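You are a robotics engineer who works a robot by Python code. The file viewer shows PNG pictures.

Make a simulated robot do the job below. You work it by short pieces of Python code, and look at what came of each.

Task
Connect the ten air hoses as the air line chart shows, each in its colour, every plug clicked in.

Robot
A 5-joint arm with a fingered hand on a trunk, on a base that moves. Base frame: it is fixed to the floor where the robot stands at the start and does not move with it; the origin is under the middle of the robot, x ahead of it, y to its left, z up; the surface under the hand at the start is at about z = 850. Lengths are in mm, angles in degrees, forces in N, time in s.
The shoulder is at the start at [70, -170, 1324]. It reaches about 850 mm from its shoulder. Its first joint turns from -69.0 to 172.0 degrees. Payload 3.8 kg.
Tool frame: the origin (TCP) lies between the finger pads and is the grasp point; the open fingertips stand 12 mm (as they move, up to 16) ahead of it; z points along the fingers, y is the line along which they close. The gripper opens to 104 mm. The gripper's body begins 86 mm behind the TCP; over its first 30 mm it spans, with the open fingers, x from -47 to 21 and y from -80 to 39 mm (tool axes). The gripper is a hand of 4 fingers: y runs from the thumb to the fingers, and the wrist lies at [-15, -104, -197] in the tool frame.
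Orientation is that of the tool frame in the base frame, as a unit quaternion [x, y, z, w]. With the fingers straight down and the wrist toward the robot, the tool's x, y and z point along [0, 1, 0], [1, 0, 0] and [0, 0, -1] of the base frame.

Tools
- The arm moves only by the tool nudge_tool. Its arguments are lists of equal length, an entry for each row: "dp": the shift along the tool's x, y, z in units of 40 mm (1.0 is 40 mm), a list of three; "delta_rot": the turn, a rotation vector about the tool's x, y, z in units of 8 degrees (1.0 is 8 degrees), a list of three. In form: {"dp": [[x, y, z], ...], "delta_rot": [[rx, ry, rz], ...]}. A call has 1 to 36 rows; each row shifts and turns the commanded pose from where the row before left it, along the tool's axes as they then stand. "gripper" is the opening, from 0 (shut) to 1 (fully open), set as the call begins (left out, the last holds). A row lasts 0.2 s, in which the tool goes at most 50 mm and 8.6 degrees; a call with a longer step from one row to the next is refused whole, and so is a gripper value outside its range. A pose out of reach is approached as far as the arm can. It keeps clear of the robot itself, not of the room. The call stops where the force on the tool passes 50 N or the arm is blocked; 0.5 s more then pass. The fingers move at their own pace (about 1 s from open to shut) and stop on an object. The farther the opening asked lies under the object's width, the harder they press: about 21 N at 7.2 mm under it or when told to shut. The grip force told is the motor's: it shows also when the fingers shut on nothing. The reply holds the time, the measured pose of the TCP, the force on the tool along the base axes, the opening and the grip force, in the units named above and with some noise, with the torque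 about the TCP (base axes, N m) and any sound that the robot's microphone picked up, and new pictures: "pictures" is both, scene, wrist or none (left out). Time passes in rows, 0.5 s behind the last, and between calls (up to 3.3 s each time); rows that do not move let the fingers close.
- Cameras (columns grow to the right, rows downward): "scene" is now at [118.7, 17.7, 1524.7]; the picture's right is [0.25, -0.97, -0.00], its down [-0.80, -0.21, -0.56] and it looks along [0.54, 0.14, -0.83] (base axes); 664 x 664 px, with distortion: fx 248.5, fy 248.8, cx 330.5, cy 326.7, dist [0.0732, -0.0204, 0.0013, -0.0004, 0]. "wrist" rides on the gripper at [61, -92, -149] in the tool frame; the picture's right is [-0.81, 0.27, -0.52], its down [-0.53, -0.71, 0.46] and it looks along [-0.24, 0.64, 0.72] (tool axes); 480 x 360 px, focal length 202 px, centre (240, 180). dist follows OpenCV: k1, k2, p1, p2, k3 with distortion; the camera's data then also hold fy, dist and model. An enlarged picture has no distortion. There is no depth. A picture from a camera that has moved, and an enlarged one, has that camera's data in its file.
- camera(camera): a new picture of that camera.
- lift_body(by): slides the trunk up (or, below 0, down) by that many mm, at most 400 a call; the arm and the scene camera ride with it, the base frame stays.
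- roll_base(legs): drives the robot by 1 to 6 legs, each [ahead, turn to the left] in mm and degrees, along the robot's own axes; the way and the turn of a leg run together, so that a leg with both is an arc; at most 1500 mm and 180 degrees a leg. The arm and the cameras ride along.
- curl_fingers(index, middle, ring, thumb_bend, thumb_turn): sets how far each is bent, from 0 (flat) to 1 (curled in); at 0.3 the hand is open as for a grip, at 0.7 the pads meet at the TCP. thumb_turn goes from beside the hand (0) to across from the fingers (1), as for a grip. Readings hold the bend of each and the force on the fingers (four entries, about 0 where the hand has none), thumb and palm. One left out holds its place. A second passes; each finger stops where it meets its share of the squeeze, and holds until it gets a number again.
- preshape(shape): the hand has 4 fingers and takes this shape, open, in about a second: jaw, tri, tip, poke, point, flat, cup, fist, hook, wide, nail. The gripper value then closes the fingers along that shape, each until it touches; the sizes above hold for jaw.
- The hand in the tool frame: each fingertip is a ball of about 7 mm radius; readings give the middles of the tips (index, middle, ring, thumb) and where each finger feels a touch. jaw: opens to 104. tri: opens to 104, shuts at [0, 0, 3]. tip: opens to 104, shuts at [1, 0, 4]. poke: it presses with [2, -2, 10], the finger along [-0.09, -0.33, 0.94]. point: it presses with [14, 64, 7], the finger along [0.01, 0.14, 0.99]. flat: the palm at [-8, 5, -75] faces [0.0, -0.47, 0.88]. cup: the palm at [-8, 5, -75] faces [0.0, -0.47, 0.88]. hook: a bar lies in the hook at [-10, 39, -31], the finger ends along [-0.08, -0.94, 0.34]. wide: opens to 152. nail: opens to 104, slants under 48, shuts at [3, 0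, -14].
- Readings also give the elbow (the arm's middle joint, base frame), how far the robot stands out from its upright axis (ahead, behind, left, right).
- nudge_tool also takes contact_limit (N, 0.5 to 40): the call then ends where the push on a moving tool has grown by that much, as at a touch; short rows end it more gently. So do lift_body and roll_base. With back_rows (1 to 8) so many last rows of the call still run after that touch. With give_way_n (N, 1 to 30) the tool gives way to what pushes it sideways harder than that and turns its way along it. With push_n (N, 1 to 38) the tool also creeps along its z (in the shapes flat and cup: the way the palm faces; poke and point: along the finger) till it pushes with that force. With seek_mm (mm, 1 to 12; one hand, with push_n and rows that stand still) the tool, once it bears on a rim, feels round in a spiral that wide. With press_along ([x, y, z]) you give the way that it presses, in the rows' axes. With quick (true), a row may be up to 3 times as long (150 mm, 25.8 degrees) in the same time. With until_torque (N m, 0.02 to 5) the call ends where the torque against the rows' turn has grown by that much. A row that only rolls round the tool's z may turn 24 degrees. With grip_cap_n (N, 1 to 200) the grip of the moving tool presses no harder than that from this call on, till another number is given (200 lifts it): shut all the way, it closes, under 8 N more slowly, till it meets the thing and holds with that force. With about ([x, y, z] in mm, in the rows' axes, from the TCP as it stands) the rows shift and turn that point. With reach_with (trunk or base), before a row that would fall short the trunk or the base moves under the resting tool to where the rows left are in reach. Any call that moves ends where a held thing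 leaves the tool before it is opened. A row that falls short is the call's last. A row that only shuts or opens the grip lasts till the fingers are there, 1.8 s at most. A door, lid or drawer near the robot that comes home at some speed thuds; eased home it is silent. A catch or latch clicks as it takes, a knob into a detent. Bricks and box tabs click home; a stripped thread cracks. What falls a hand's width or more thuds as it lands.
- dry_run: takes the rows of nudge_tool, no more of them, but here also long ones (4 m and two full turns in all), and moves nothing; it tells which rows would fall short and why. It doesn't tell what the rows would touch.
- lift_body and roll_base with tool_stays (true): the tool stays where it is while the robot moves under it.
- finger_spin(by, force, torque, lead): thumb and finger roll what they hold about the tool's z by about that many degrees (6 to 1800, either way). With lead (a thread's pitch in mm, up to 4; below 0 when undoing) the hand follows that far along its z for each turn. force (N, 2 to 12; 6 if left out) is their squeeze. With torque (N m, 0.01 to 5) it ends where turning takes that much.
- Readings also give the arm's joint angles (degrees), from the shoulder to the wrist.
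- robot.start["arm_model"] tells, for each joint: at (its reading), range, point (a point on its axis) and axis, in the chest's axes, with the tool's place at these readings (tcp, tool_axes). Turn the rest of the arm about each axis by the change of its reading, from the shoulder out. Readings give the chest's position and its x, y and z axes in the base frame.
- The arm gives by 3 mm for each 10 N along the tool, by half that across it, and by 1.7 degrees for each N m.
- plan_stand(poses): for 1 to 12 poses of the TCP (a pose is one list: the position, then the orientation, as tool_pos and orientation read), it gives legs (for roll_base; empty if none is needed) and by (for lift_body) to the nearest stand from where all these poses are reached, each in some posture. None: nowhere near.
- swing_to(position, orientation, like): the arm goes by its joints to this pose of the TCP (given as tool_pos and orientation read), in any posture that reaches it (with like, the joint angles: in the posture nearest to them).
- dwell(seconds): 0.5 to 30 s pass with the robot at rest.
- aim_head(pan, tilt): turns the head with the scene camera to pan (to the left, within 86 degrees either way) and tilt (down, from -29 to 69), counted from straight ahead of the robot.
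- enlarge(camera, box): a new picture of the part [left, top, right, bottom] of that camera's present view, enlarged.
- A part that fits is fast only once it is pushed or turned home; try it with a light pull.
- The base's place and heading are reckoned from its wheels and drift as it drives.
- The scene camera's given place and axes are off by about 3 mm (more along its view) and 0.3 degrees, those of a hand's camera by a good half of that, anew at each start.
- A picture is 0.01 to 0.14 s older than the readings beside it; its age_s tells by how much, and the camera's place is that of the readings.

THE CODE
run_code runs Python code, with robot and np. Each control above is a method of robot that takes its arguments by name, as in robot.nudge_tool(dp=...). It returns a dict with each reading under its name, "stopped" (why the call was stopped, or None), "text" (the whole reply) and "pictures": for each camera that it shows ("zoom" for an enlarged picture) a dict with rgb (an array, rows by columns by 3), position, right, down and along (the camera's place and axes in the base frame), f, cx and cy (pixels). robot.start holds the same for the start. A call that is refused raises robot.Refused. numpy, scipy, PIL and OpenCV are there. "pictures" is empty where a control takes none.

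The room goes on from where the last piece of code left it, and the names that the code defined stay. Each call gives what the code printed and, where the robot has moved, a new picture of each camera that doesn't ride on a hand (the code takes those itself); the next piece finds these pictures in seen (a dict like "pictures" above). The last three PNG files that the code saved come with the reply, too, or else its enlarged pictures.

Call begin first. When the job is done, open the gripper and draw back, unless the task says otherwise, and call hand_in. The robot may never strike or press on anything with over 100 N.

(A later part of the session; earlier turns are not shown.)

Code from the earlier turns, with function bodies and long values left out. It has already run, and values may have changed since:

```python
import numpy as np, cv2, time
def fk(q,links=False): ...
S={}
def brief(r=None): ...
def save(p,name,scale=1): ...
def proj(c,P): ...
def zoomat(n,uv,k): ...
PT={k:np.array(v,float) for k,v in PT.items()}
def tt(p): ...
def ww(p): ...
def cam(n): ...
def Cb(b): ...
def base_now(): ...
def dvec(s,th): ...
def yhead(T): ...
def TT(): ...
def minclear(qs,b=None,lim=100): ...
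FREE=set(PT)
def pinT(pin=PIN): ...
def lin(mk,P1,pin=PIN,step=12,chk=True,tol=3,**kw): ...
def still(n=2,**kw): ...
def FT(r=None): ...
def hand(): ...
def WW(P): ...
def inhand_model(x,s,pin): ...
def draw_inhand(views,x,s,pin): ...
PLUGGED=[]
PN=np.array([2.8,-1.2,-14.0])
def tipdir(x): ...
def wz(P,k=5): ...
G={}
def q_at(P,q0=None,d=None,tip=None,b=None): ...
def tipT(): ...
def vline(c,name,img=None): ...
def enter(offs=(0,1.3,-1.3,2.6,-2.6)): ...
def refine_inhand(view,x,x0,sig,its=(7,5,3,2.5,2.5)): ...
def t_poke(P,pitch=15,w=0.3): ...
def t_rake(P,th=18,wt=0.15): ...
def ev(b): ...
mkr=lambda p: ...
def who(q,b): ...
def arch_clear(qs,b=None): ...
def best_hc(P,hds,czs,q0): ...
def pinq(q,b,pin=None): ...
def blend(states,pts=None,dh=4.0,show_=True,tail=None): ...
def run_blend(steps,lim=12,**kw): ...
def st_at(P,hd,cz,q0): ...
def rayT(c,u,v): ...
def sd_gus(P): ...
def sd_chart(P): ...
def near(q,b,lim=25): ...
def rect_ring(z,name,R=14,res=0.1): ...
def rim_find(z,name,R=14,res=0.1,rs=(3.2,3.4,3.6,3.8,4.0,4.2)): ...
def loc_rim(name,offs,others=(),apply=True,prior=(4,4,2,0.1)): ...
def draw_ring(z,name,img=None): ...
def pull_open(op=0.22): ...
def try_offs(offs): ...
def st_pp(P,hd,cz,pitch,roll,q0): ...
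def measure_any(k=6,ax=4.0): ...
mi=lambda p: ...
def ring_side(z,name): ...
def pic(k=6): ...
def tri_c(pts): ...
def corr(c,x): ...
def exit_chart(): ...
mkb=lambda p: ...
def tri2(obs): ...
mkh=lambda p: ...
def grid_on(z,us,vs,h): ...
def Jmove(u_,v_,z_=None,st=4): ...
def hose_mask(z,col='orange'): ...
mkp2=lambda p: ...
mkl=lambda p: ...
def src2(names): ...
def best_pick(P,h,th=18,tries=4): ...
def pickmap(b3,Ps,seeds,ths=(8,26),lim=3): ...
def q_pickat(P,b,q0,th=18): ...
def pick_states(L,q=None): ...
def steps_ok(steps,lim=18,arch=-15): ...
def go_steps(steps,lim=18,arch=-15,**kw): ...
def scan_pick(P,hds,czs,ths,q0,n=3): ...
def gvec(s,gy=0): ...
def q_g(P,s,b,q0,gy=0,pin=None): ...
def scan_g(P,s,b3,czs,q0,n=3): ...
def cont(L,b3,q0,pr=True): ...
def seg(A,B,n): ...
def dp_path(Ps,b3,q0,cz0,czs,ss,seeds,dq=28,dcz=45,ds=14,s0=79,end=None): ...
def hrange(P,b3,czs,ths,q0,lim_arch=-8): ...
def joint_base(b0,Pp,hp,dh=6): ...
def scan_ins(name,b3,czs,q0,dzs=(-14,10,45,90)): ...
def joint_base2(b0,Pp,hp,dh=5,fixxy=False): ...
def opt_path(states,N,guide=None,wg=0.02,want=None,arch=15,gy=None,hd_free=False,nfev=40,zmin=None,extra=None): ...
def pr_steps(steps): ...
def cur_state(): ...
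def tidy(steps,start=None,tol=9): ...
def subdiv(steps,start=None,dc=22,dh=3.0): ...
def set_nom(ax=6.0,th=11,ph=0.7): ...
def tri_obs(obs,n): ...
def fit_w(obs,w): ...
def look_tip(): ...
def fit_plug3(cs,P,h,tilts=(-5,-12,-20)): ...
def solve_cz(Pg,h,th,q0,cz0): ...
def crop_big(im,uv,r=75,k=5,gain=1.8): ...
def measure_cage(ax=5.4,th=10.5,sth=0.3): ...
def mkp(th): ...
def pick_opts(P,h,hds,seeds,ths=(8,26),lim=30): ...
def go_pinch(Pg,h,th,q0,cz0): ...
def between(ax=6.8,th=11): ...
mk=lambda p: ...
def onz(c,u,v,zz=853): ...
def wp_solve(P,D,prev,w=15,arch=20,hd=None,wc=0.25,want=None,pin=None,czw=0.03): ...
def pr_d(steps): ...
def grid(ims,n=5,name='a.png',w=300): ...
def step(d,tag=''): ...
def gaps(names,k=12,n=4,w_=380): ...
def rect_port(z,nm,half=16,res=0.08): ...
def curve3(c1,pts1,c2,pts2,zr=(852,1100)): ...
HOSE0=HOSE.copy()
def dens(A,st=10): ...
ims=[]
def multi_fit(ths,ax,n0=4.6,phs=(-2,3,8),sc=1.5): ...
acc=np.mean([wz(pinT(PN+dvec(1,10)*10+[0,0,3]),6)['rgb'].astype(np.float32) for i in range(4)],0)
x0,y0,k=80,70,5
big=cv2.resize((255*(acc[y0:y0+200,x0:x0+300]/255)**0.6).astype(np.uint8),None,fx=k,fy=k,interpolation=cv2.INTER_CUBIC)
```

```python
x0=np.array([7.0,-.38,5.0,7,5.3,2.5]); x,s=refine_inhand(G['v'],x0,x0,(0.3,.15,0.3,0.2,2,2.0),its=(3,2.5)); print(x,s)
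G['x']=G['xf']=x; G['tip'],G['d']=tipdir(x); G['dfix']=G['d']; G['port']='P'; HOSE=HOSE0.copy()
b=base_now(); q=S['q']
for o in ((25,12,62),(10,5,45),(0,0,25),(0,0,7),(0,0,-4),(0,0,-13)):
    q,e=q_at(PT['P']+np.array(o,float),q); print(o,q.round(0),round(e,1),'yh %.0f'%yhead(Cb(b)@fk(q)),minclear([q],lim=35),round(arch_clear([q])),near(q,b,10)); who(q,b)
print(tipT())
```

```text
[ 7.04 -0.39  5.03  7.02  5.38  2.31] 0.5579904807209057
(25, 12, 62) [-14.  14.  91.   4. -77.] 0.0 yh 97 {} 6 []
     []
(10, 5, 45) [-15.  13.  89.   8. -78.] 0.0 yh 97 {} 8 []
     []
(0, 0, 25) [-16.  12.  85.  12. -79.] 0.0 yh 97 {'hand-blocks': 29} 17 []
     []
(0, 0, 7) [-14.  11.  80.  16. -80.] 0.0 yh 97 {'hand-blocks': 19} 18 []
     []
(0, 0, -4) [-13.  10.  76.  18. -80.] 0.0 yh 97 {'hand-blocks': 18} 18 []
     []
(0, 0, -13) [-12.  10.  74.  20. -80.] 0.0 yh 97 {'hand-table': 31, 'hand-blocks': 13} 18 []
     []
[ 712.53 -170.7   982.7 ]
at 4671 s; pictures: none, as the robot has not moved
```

```python
for o in ((25,12,62),(8,4,40),(0,0,18),(0,0,7)):
    lin(mi,PT['P']+np.array(o,float),pin=G['tip'],step=7,contact_limit=2.5)
    if S['r']['stopped']: brief(); raise RuntimeError('touch')
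still(2); o=look_tip(); print(o,G['x'],FT(),tipT()-PT['P']); hand(); save(vline(G['z'],'P',G['img']),'a.png',2.2)
c=cam('scene'); z=zoomat('scene',proj(c,ww([700,-170,930])),7); save(z['rgb'],'b.png',1.3)
```

```text
refit [ 7.11  0.07  3.13  9.28  0.82 -2.35]
(np.float64(-2.4269860532672602), np.float64(0.7926011549859279), np.float64(7.218999793562489), array([ 0.62, -0.78,  0.  ]), array([ 0.78,  0.62, -0.  ]), True, np.float64(0.48804586591480725)) [ 7.11  0.07  3.13  9.28  0.82 -2.35] [-0.38  0.01 -0.01] [-0.22 -1.56  7.22]
w 3.3 ff 21.0 fF [20.8, 0.1, 0.1, 0.0, 22.7, 0.0] tips [3.8, 8.6, -12.0] [2.9, -12.5, -15.2]
at 4678 s; pictures: scene, a.png, b.png
```

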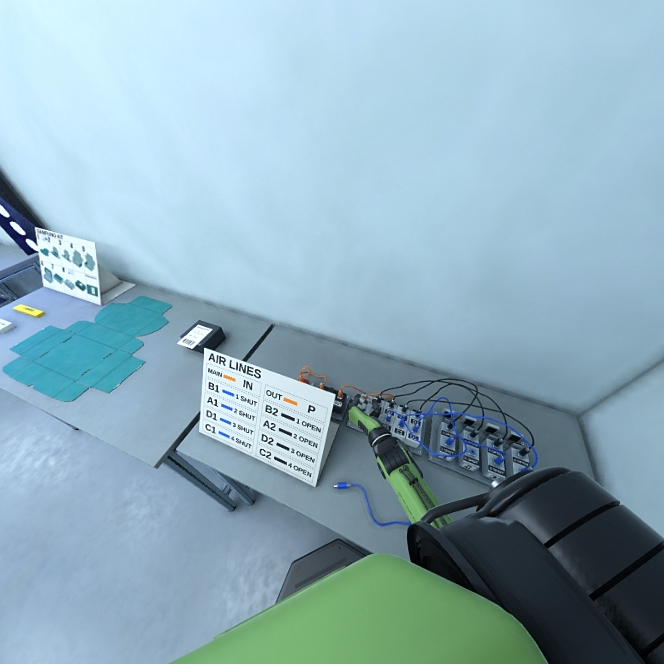

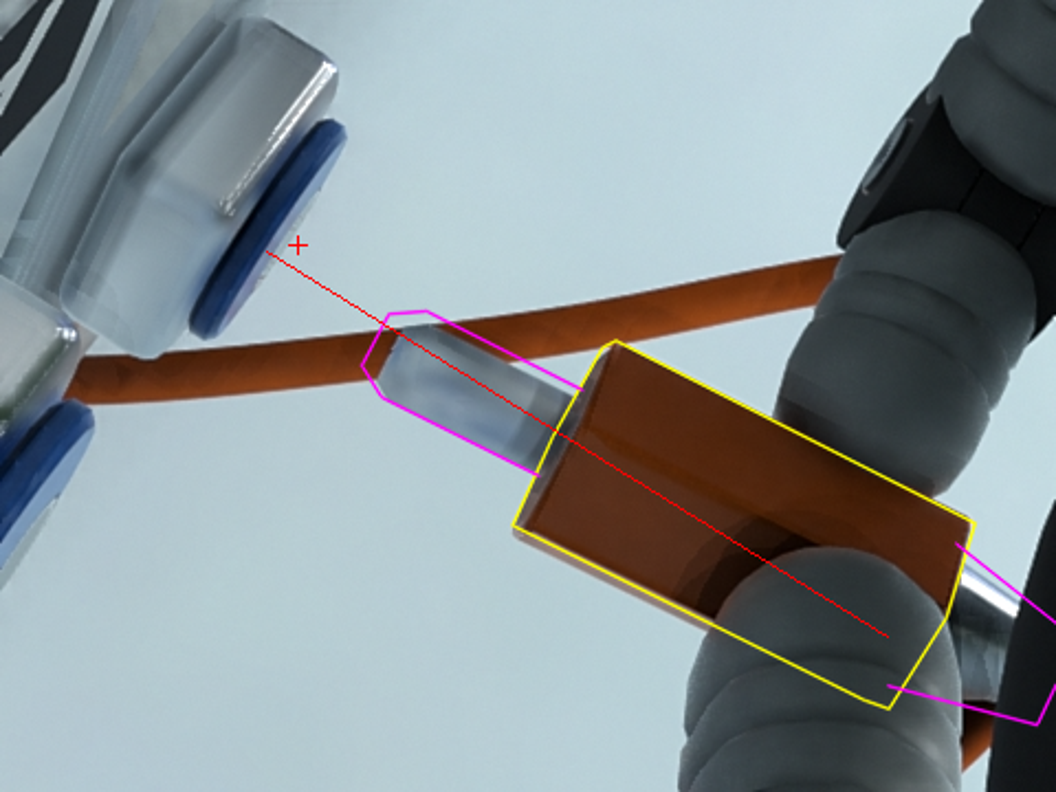

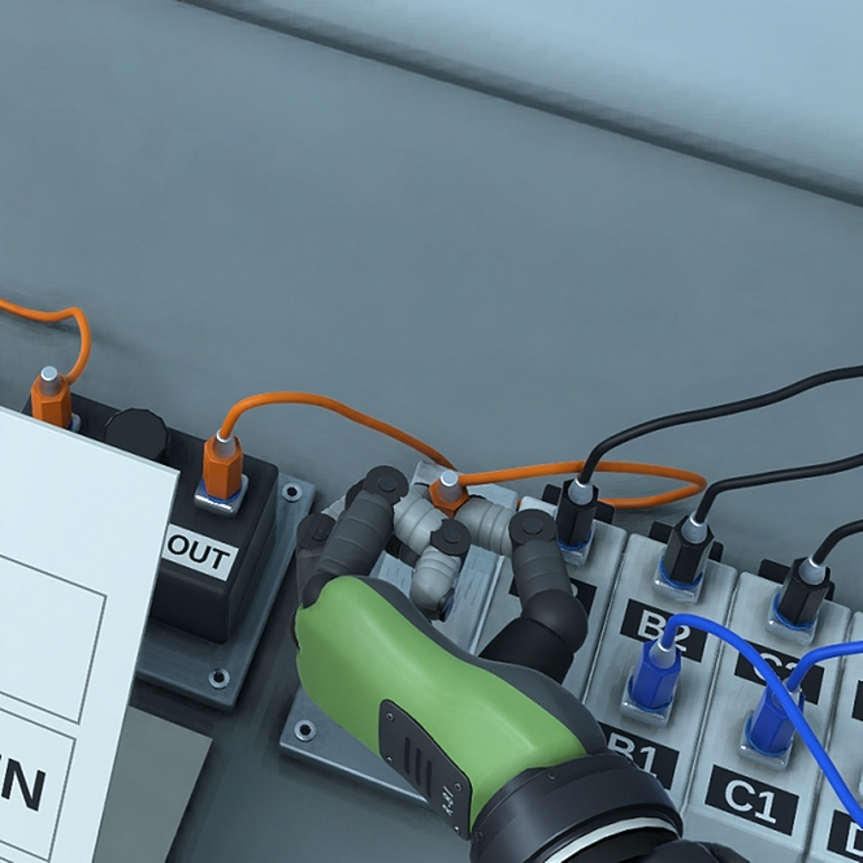

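```python
still(2); hand()
def big_face(n=3):
    zs=[wz(pinT(PN+dvec(1,10)*10+[0,0,3]),6) for i in range(n)]; acc=np.mean([z['rgb'].astype(np.float32) for z in zs],0); G['v']=(zs[-1],TT())
    return cv2.resize((255*(acc[70:270,80:380]/255)**0.6).astype(np.uint8),None,fx=5,fy=5,interpolation=cv2.INTER_CUBIC)
big=big_face(); save(big,'a.png',1); outs=[]
for th in (4,7,10):
    best=max([refine_inhand(G['v'],x0,x0,(1.5,.25,0.8,0.3,5,6.0),its=(7,5,3,2.5)) for x0 in [np.array([ax,-.2,3.8,th,ph,0]) for ph in (-3,1) for ax in (5,6.5)]],key=lambda o:o[1])
    x=best[0]; print(x,round(best[1],3),'sin a %.3f'%((38.5*np.cos(np.radians(x[3]))-92*np.tan(np.radians(x[4]))-140*np.sin(np.radians(x[3])))/172)); outs.append(draw_inhand([G['v']],x,1,PN)[0])
save(np.hstack(outs),'b.png',1.1)
```

```text
w 3.3 ff 20.5 fF [21.1, 0.0, 0.0, 0.1, 23.0, 0.0] tips [3.8, 8.6, -12.0] [2.9, -12.5, -15.2]
[ 5.63  0.07  3.    4.01 -2.27  0.07] 0.541 sin a 0.188
[ 5.95  0.03  3.02  7.01 -0.39 -0.87] 0.515 sin a 0.126
[ 6.33 -0.06  2.81 10.01  1.06  0.22] 0.531 sin a 0.069
at 4679 s; pictures: scene, a.png, b.png
```

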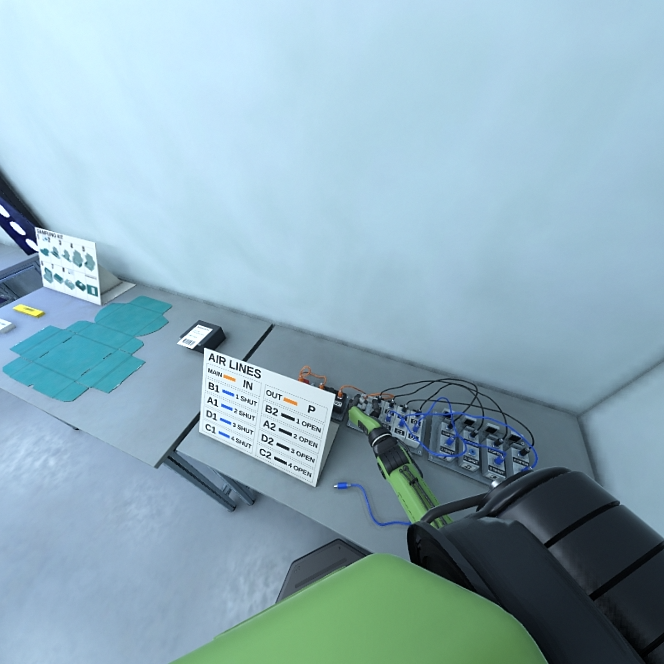

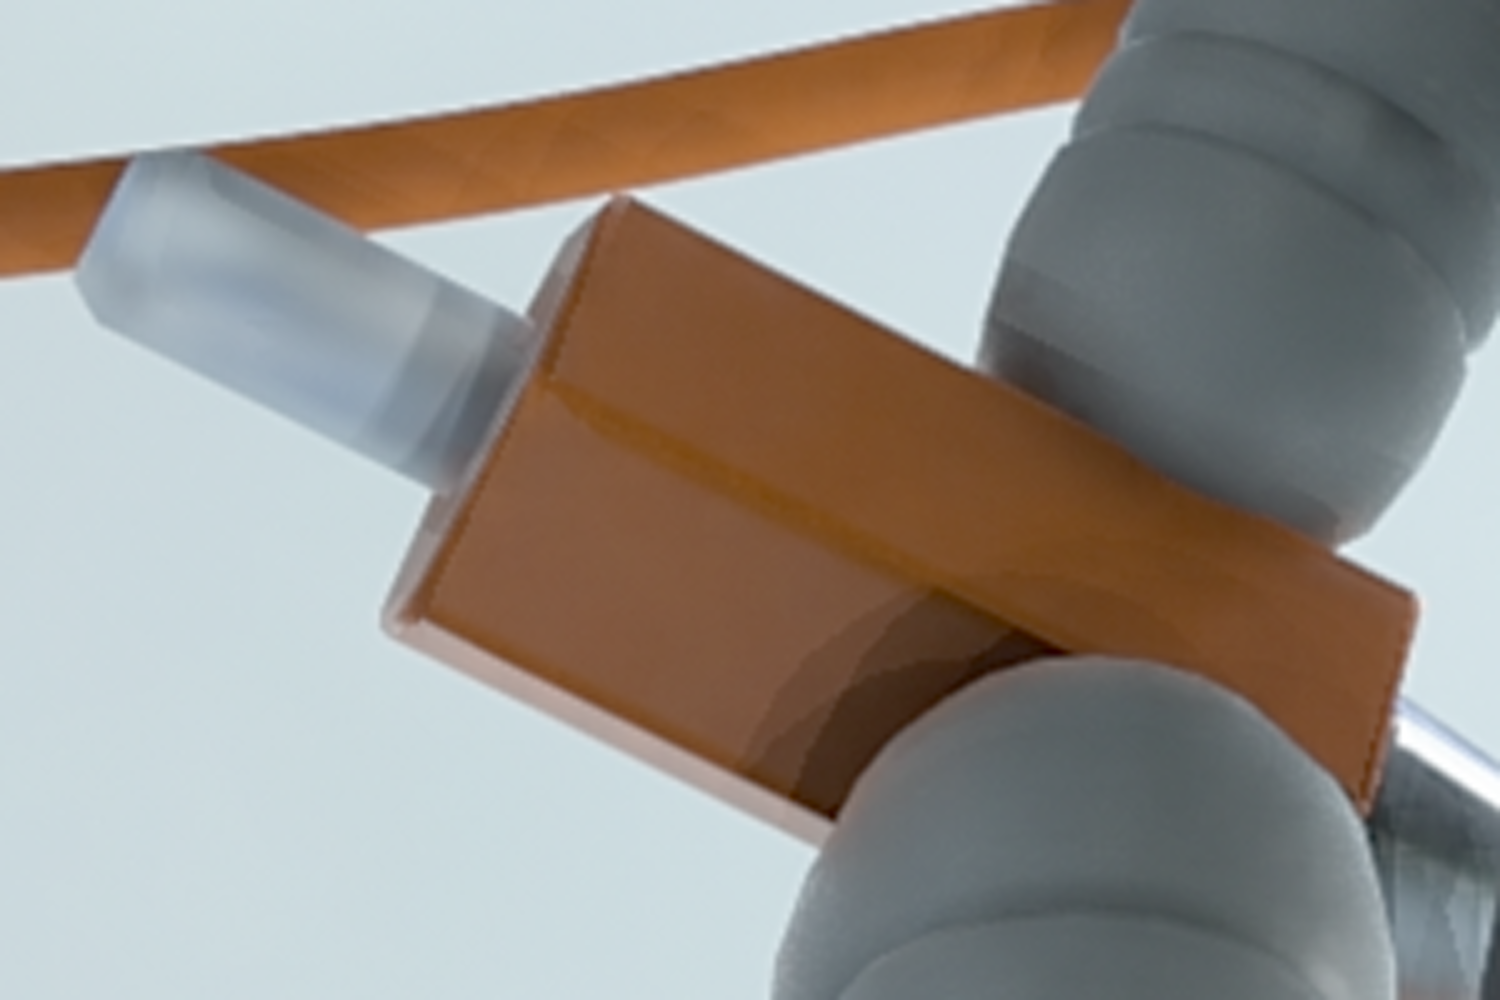

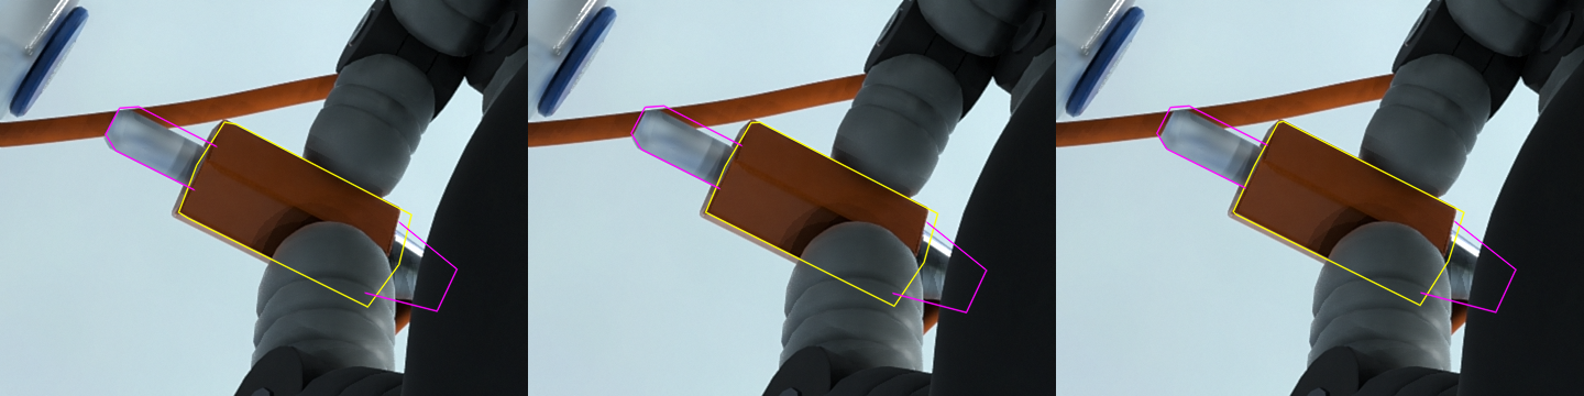

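```python
c_=[refine_inhand(G['v'],x0,x0,(0.8,.4,0.6,0.3,3,2.0),its=(4,3,2.5)) for x0 in [np.array([6.5,-.3,n,8.7,0,ro]) for ro in (-9,9) for n in (3.2,3.8)]]
for x,s in c_: print(x,round(s,3))
save(np.hstack([draw_inhand([G['v']],c_[i][0],1,PN)[0] for i in (0,2)]),'a.png',1.6)
```

```text
[ 6.68 -0.17  3.47  8.68  0.8  -8.13] 0.502
[ 6.7   0.05  3.83  8.71  0.71 -8.38] 0.501
[ 6.44 -0.12  3.05  8.73  0.52  9.64] 0.465
[6.68 0.07 3.28 8.7  0.15 9.45] 0.479
at 4679 s; pictures: a.png
```

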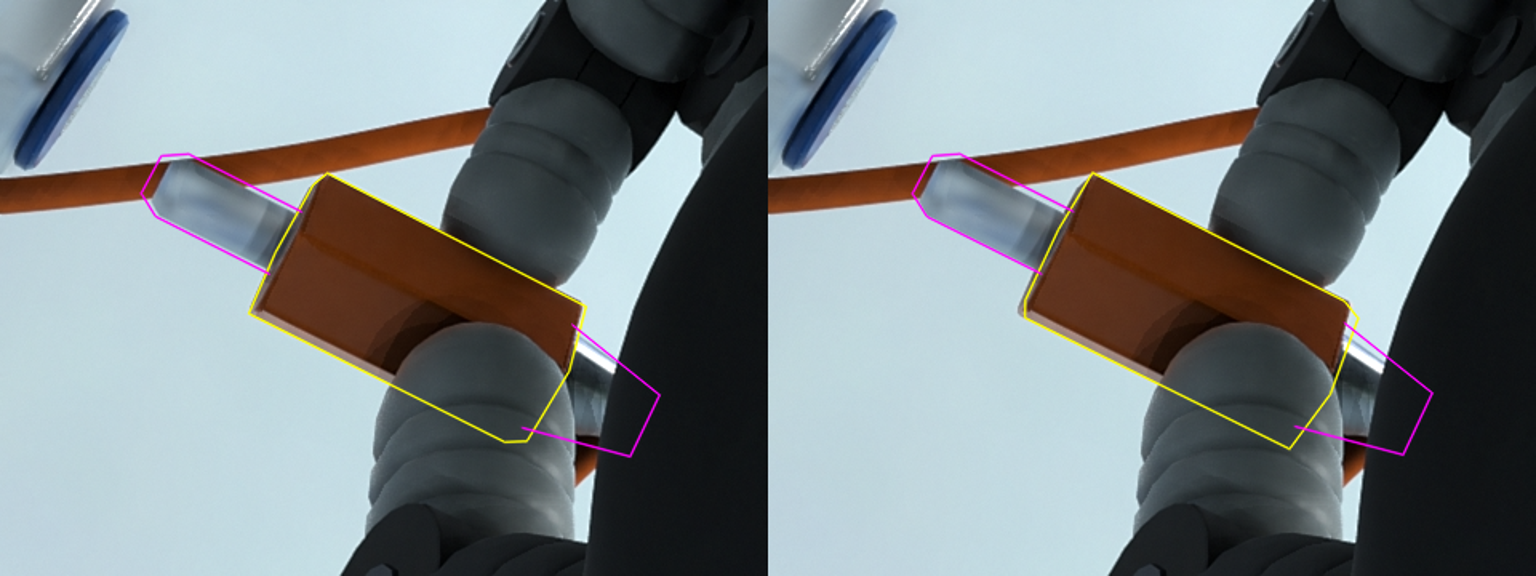

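```python
x=c_[0][0]; G['x']=G['xf']=x; G['tip'],G['d']=tipdir(x); G['dfix']=G['d']
lin(mi,PT['P']+[0,0,6],pin=G['tip'],step=2,chk=False,contact_limit=2.5); still(2)
ok=enter(offs=(0,)); print(ok); z=wz(tipT()+[0,0,18],6); save(np.hstack([G['img'],vline(z,'P')]),'a.png',1.6); hand(); print(FT(),tipT()-PT['P'])
```

```text
side -0.9 depth -0.4 z 6.9 ring True sc 0.47 n 3.6 th 9 tilt 0.5
  side -0.3 depth 1.0 z 0.5 ring True sc 0.41 n 3.5 th 9 tilt 0.4
probe 0 depth -3.5 [-0.22  0.11  2.7 ]
False
w 4.5 ff 21.9 fF [22.3, 0.0, 0.1, 0.0, 22.5, 0.0] tips [3.5, 8.9, -12.7] [3.8, -13.3, -15.6]
[-0.16 -0.09  0.23] [-0.37  0.43  0.46]
at 4687 s; pictures: scene, a.png
```

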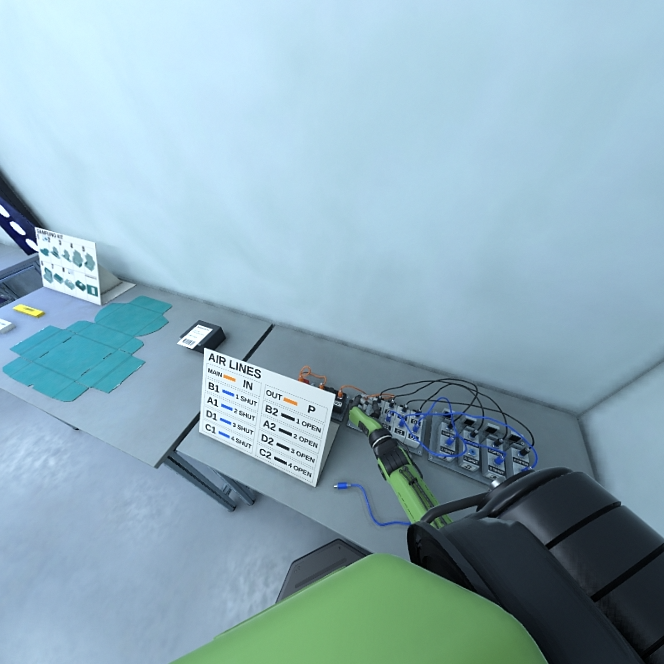

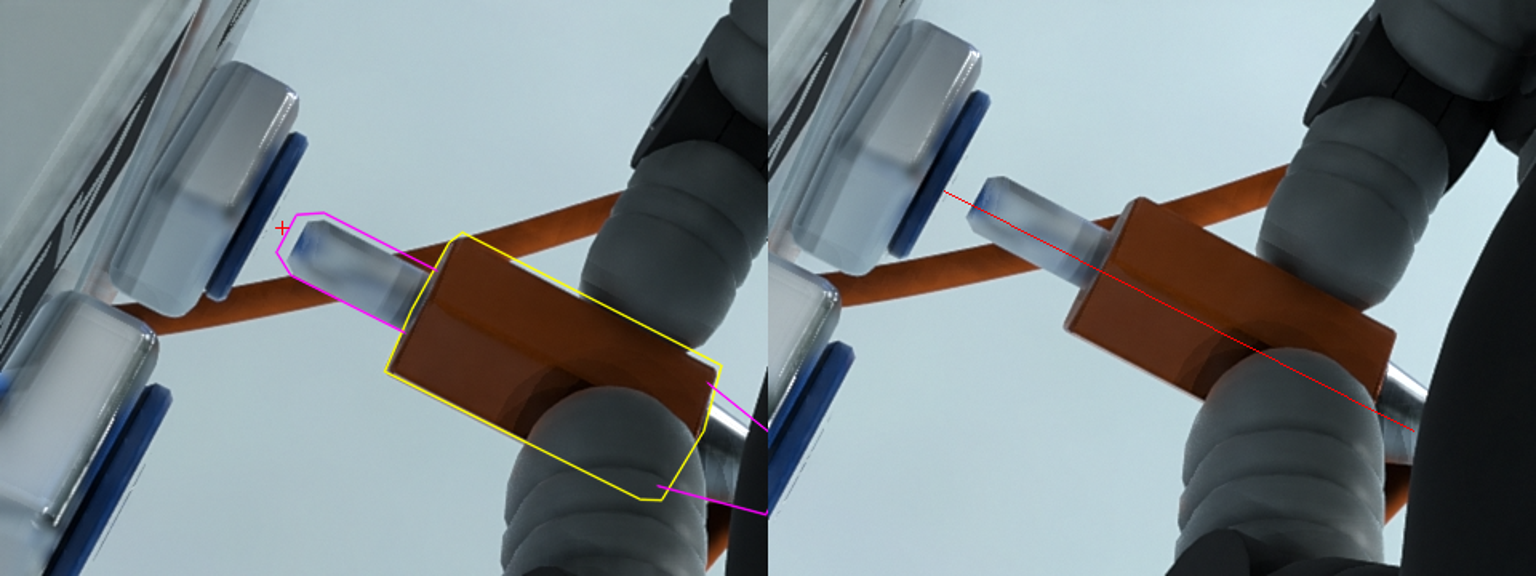

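```python
big=big_face(); save(big,'b.png',0.8)
c_=[refine_inhand(G['v'],x0,x0,(1.0,.25,0.6,0.3,3,4.0),its=(5,4,3,2.5)) for x0 in [np.array([6.3,-.27,3.7,th,0.5,0]) for th in (8,10.5,13)]]
for x,s in c_: print(x,round(s,3),'sin a %.3f'%((38.5*np.cos(np.radians(x[3]))-92*np.tan(np.radians(x[4]))-140*np.sin(np.radians(x[3])))/172))
save(np.hstack([draw_inhand([G['v']],c_[i][0],1,PN)[0] for i in (0,1,2)]),'a.png',1.1)
```

```text
[ 6.42 -0.25  3.7   8.03  0.84 -0.43] 0.542 sin a 0.100
[ 6.62 -0.24  3.63 10.54  2.13 -0.33] 0.551 sin a 0.051
[ 6.93 -0.23  3.66 13.    3.12 -1.07] 0.545 sin a 0.006
at 4687 s; pictures: b.png, a.png
```

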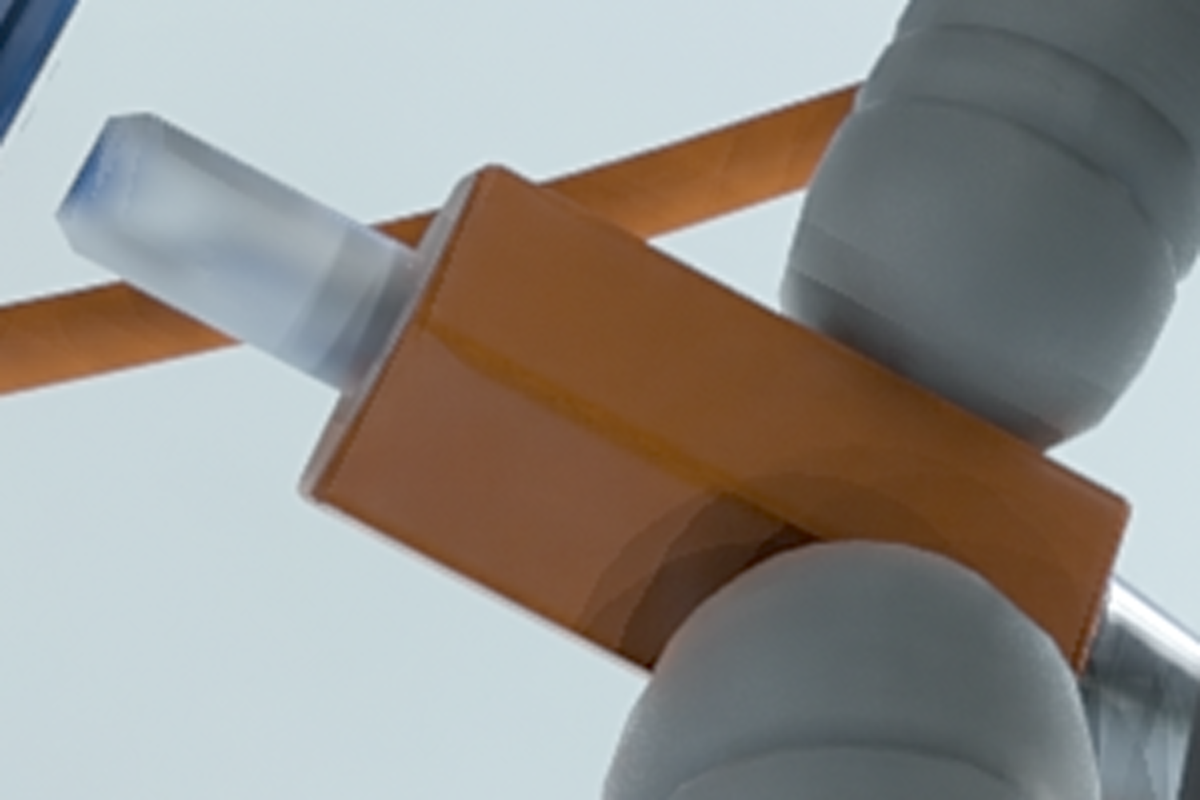

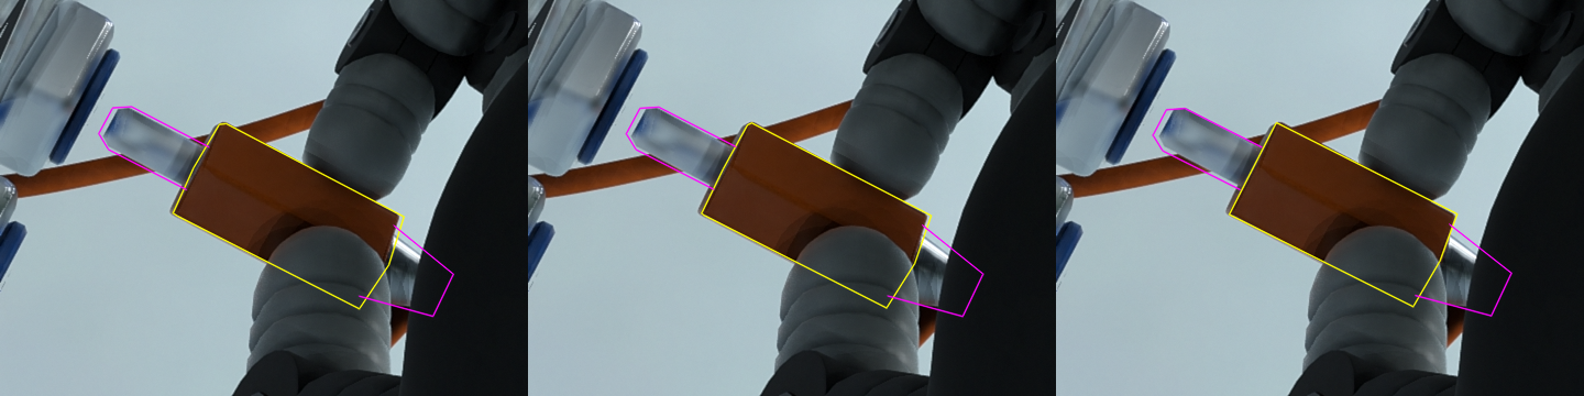

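```python
x=np.array([6.5,-.25,3.68,9,1.4,-.4]); G['x']=G['xf']=x; G['tip'],G['d']=tipdir(x); G['dfix']=G['d']
es,ed,dz,sd,w_,okr,s=look_tip(); print(es,ed,dz,okr,s,tipT()-PT['P'])
step(sd*es+w_*ed*0.7,'centre'); es,ed,dz,sd,w_,okr,s=look_tip(); print(es,ed,dz,okr,s); im0=G['img']
for i in range(6):
    step([0,0,-1.7])
    if FT()[2]>2.8 or tipT()[2]-911<-7: break
z=wz(tipT()+[0,0,14],6); save(np.hstack([im0,vline(z,'P')]),'a.png',1.6)
```

```text
-0.46778908183529755 -0.5032978687838789 0.5701356522636161 True 0.5478819260554716 [-0.06  0.75  0.57]
centre [-0.6  0.7  1.1] [0.3 0.2 0.2] [] 22.3 22.6 [1.3, 3.4, -8.1]
0.3038052354660567 0.2369284261099813 1.0756687256782698 True 0.5600633566495862
 [-0.3  0.1 -1.7] [-0.  -0.   0.1] [] 22.4 22.5 [0.7, 4.3, -8.1]
 [-0.   0.1 -2.8] [-0.3 -0.   0. ] [] 22.5 22.8 [1.0, 3.6, -8.5]
 [-1.2 -0.1 -3.6] [-0.6 -1.   0.9] [] 21.9 21.5 [0.1, 4.0, -9.1]
 [-1.1 -0.1 -4.5] [-0.3 -1.7  2.6] [] 21.3 21.8 [0.3, 3.1, -8.3]
 [-0.6  0.6 -5.6] [-0.8 -1.7  4. ] [] 21.9 21.8 [-0.2, 3.3, -8.9]
at 4693 s; pictures: scene, a.png
```

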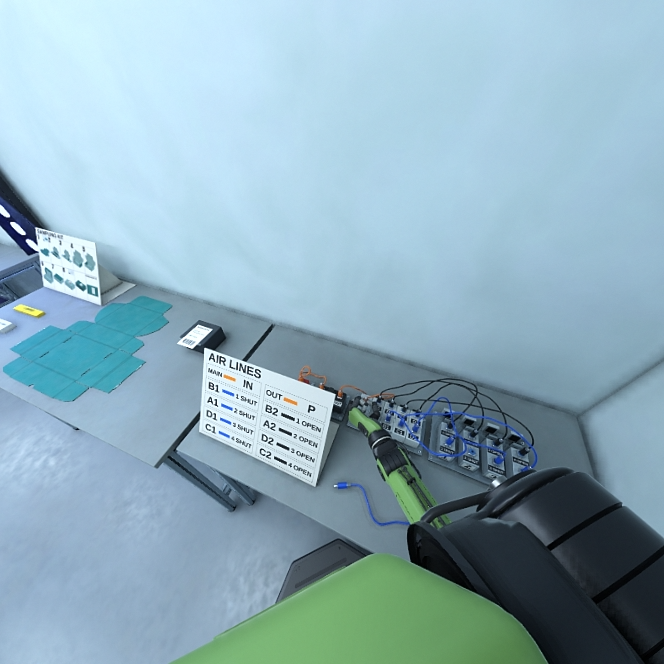

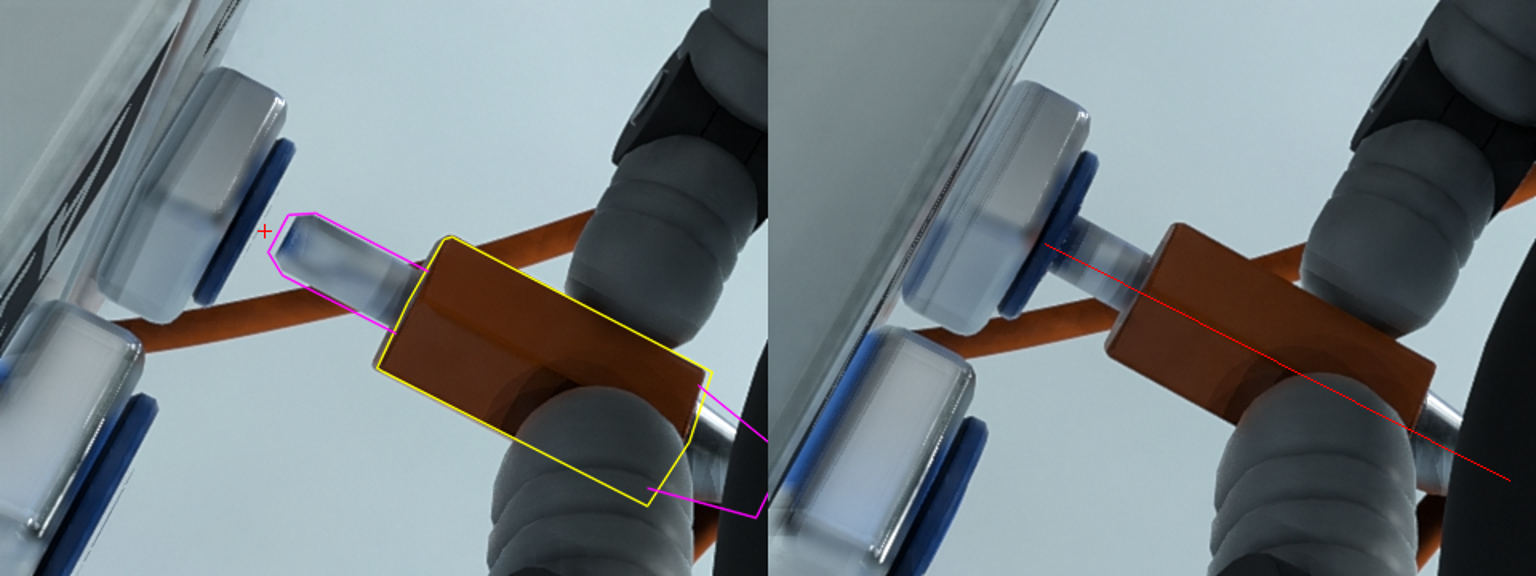

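```python
def push2(fmax=17.5,n=12,g=0.25):
    for i in range(n):
        F=FT(); lat=np.clip(g*F[:2]*(np.abs(F[:2])>0.9),-.6,.6)
        s=step([lat[0],lat[1],-(2.0 if F[2]<9 else 1.4)])
        if s or FT()[2]>fmax: return s
s=push2(); z=wz(PT['P']+[0,0,10],6); save(vline(z,'P'),'a.png',2)
```

```text
[-0.6  0.3 -7.6] [-0.2 -0.6  4.8] [] 22.1 21.3 [-0.3, 2.7, -8.0]
 [-1.4 -0.5 -8.7] [-0.6 -0.5  6.4] [] 22.2 21.4 [0.7, 3.0, -8.0]
 [-0.9  1.4 -9.6] [-1.2 -0.   7. ] [] 22.9 21.5 [0.3, 3.4, -8.7]
 [ -1.7   1.4 -10.8] [-0.9  0.6  8.9] [] 23.4 22.2 [0.8, 4.3, -8.5]
 [ -1.6   3.3 -11.5] [-1.3  0.6 11.6] [] 23.6 22.2 [1.3, 4.6, -9.2]
 [ -1.3   0.8 -15.5] [-0.9  0.7  9. ] ['heard: snap'] 22.1 21.1 [0.9, 3.4, -9.4]
at 4700 s; pictures: scene, a.png
```

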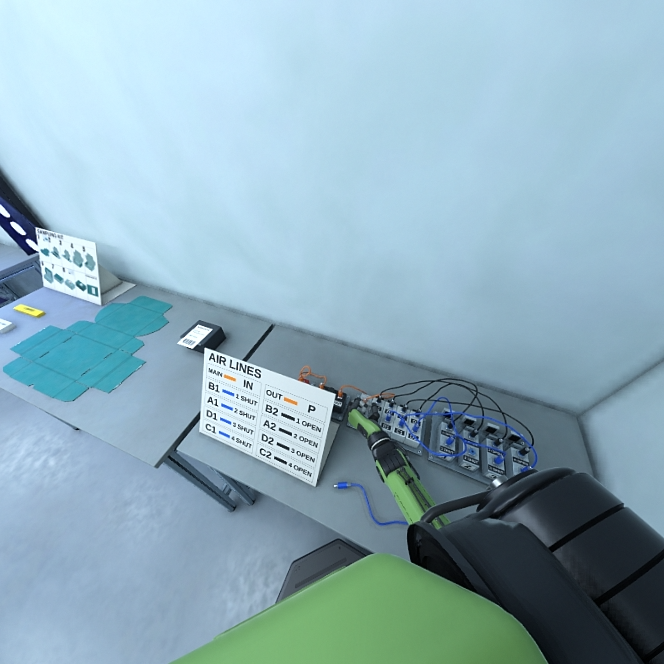

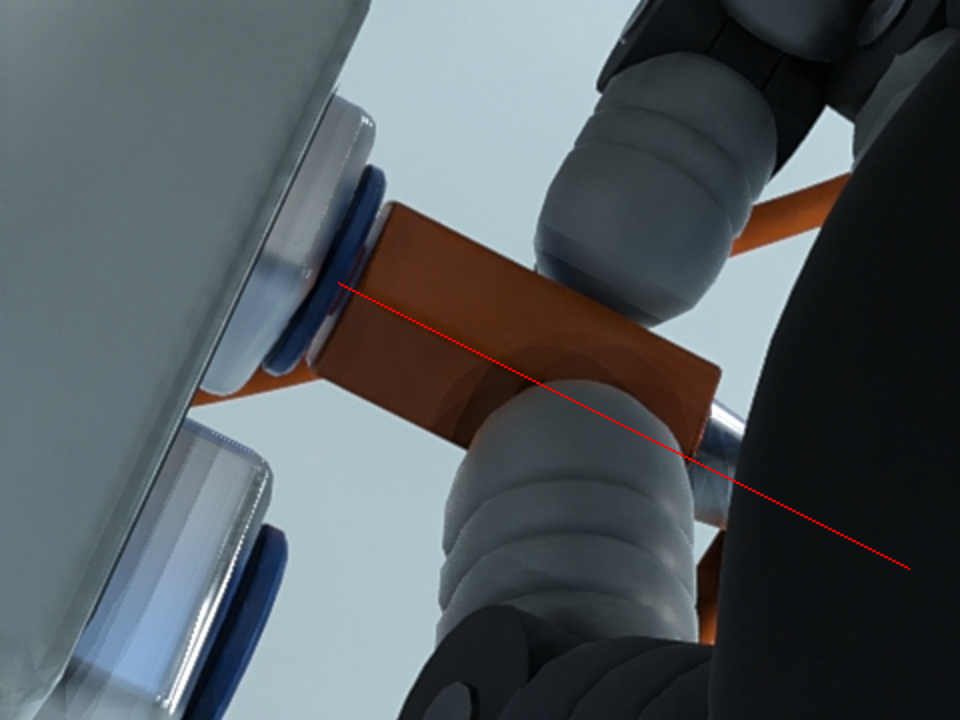

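```python
def home(f=13.5):
    for i in range(6):
        F=FT()
        if F[2]>f: break
        lat=np.clip(0.2*F[:2]*(np.abs(F[:2])>0.9),-.4,.4); step([lat[0],lat[1],-1.2])
def ease(f=4):
    for i in range(9):
        F=FT()
        if F[2]<f: break
        step([0,0,np.clip(0.25*F[2],0.9,2.5)])
home(); im1=wz(PT['P']+[0,0,10],6); ease()
still(5,gripper=0.2); print(FT(),tipT()-PT['P']); PLUGGED.append('P'); FREE.discard('P')
im2=wz(PT['P']+[0,0,10],6); save(np.hstack([im1['rgb'],im2['rgb']]),'a.png',1.6)
outs=try_offs([(0,0,4),(-12,2,10),(-26,4,18),(-45,8,26),(-60,10,26)])
```

```text
[ -1.2   1.7 -15. ] [-1.2 -0.3  8.6] [] 22.1 21.2 [0.9, 3.3, -8.6]
 [ -1.3   1.5 -15.1] [ 0.2  0.4 10. ] [] 21.7 21.3 [0.6, 3.9, -9.8]
 [ -1.1   1.9 -15.2] [ 0.3 -0.6 13.9] [] 21.7 21.4 [0.7, 4.6, -8.2]
 [ -1.2   1.7 -15.1] [0.8 0.3 8.5] [] 22.0 21.1 [1.4, 4.6, -8.6]
 [ -1.1   1.5 -14.3] [1.1 1.5 4.7] [] 20.0 20.3 [3.0, 3.6, -9.0]
 [ -1.1   1.3 -14.3] [0.6 1.7 4.1] [] 20.5 20.2 [3.2, 3.6, -9.3]
 [ -1.6   0.9 -13.7] [0.6 2.  2.7] [] 21.1 20.9 [4.4, 3.9, -10.0]
[0.14 0.09 0.72] [ -2.77  -0.69 -15.1 ]
(0, 0, 4) [ 659. -188.  900.] [-13.  10.  74.  20. -76.] e 0.0 yh 96 {'hand-table': 31, 'hand-blocks': -1} 19 ['b:[3, -14, -13] [658, -201, 932] -1', 'b:[3, 14, -13] [655, -173, 932] 1', 'b:[-10, 5, -28] [643, -183, 947] 4']
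(-12, 2, 10) [ 647. -188.  906.] [-15.   9.  78.  19. -76.] e 0.0 yh 97 {'hand-table': 37, 'hand-blocks': 5} 23 ['b:[3, -14, -13] [646, -201, 938] 5', 'b:[3, 14, -13] [643, -173, 938] 10']
(-26, 4, 18) [ 633. -187.  914.] [-17.   9.  82.  17. -77.] e 0.0 yh 97 {'hand-blocks': 17, 'self': 34} 28 []
(-45, 8, 26) [ 614. -185.  922.] [-20.   7.  86.  16. -79.] e 0.0 yh 97 {'hand-blocks': 36, 'self': 22} 35 []
(-60, 10, 26) [ 599. -185.  922.] [-22.   5.  87.  16. -80.] e 0.0 yh 97 {'hand-chart': 39, 'self': 12} 41 []
at 4709 s; pictures: scene, a.png
```

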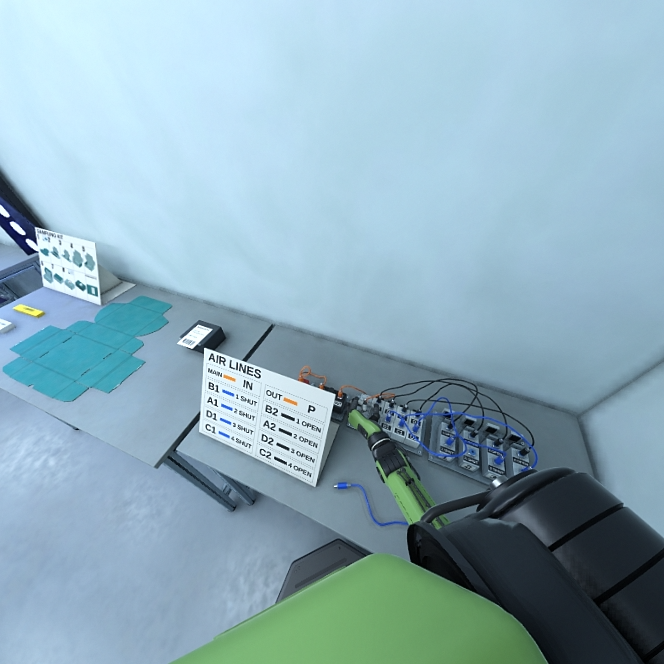

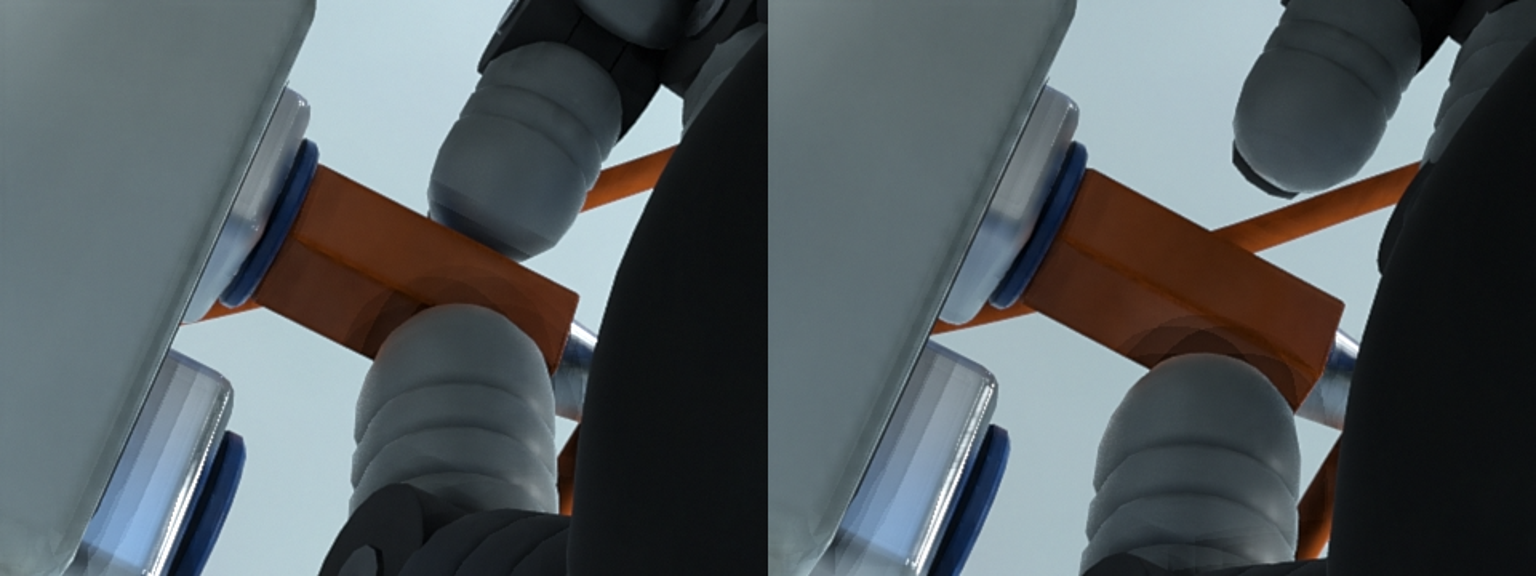

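```python
for P in outs[:4]:
    lin(mi,P,pin=G['tip'],chk=False,contact_limit=3,step=5)
    if S['r']['stopped']: brief(); raise RuntimeError('touch')
still(2); w=cam('wrist'); print(tt(w['position']))
ims=gaps(['P','OUT','A1','A2','B1','B2','C1','C2']); grid(ims,n=4,w=400); save(w['rgb'],'b.png',1.6)
c=cam('scene'); z=zoomat('scene',proj(c,ww([700,-190,930])),6); save(z['rgb'],'c.png',1.4)
```

```text
[ 482.53 -291.3   921.49]
at 4713 s; pictures: scene, a.png, b.png, c.png
```

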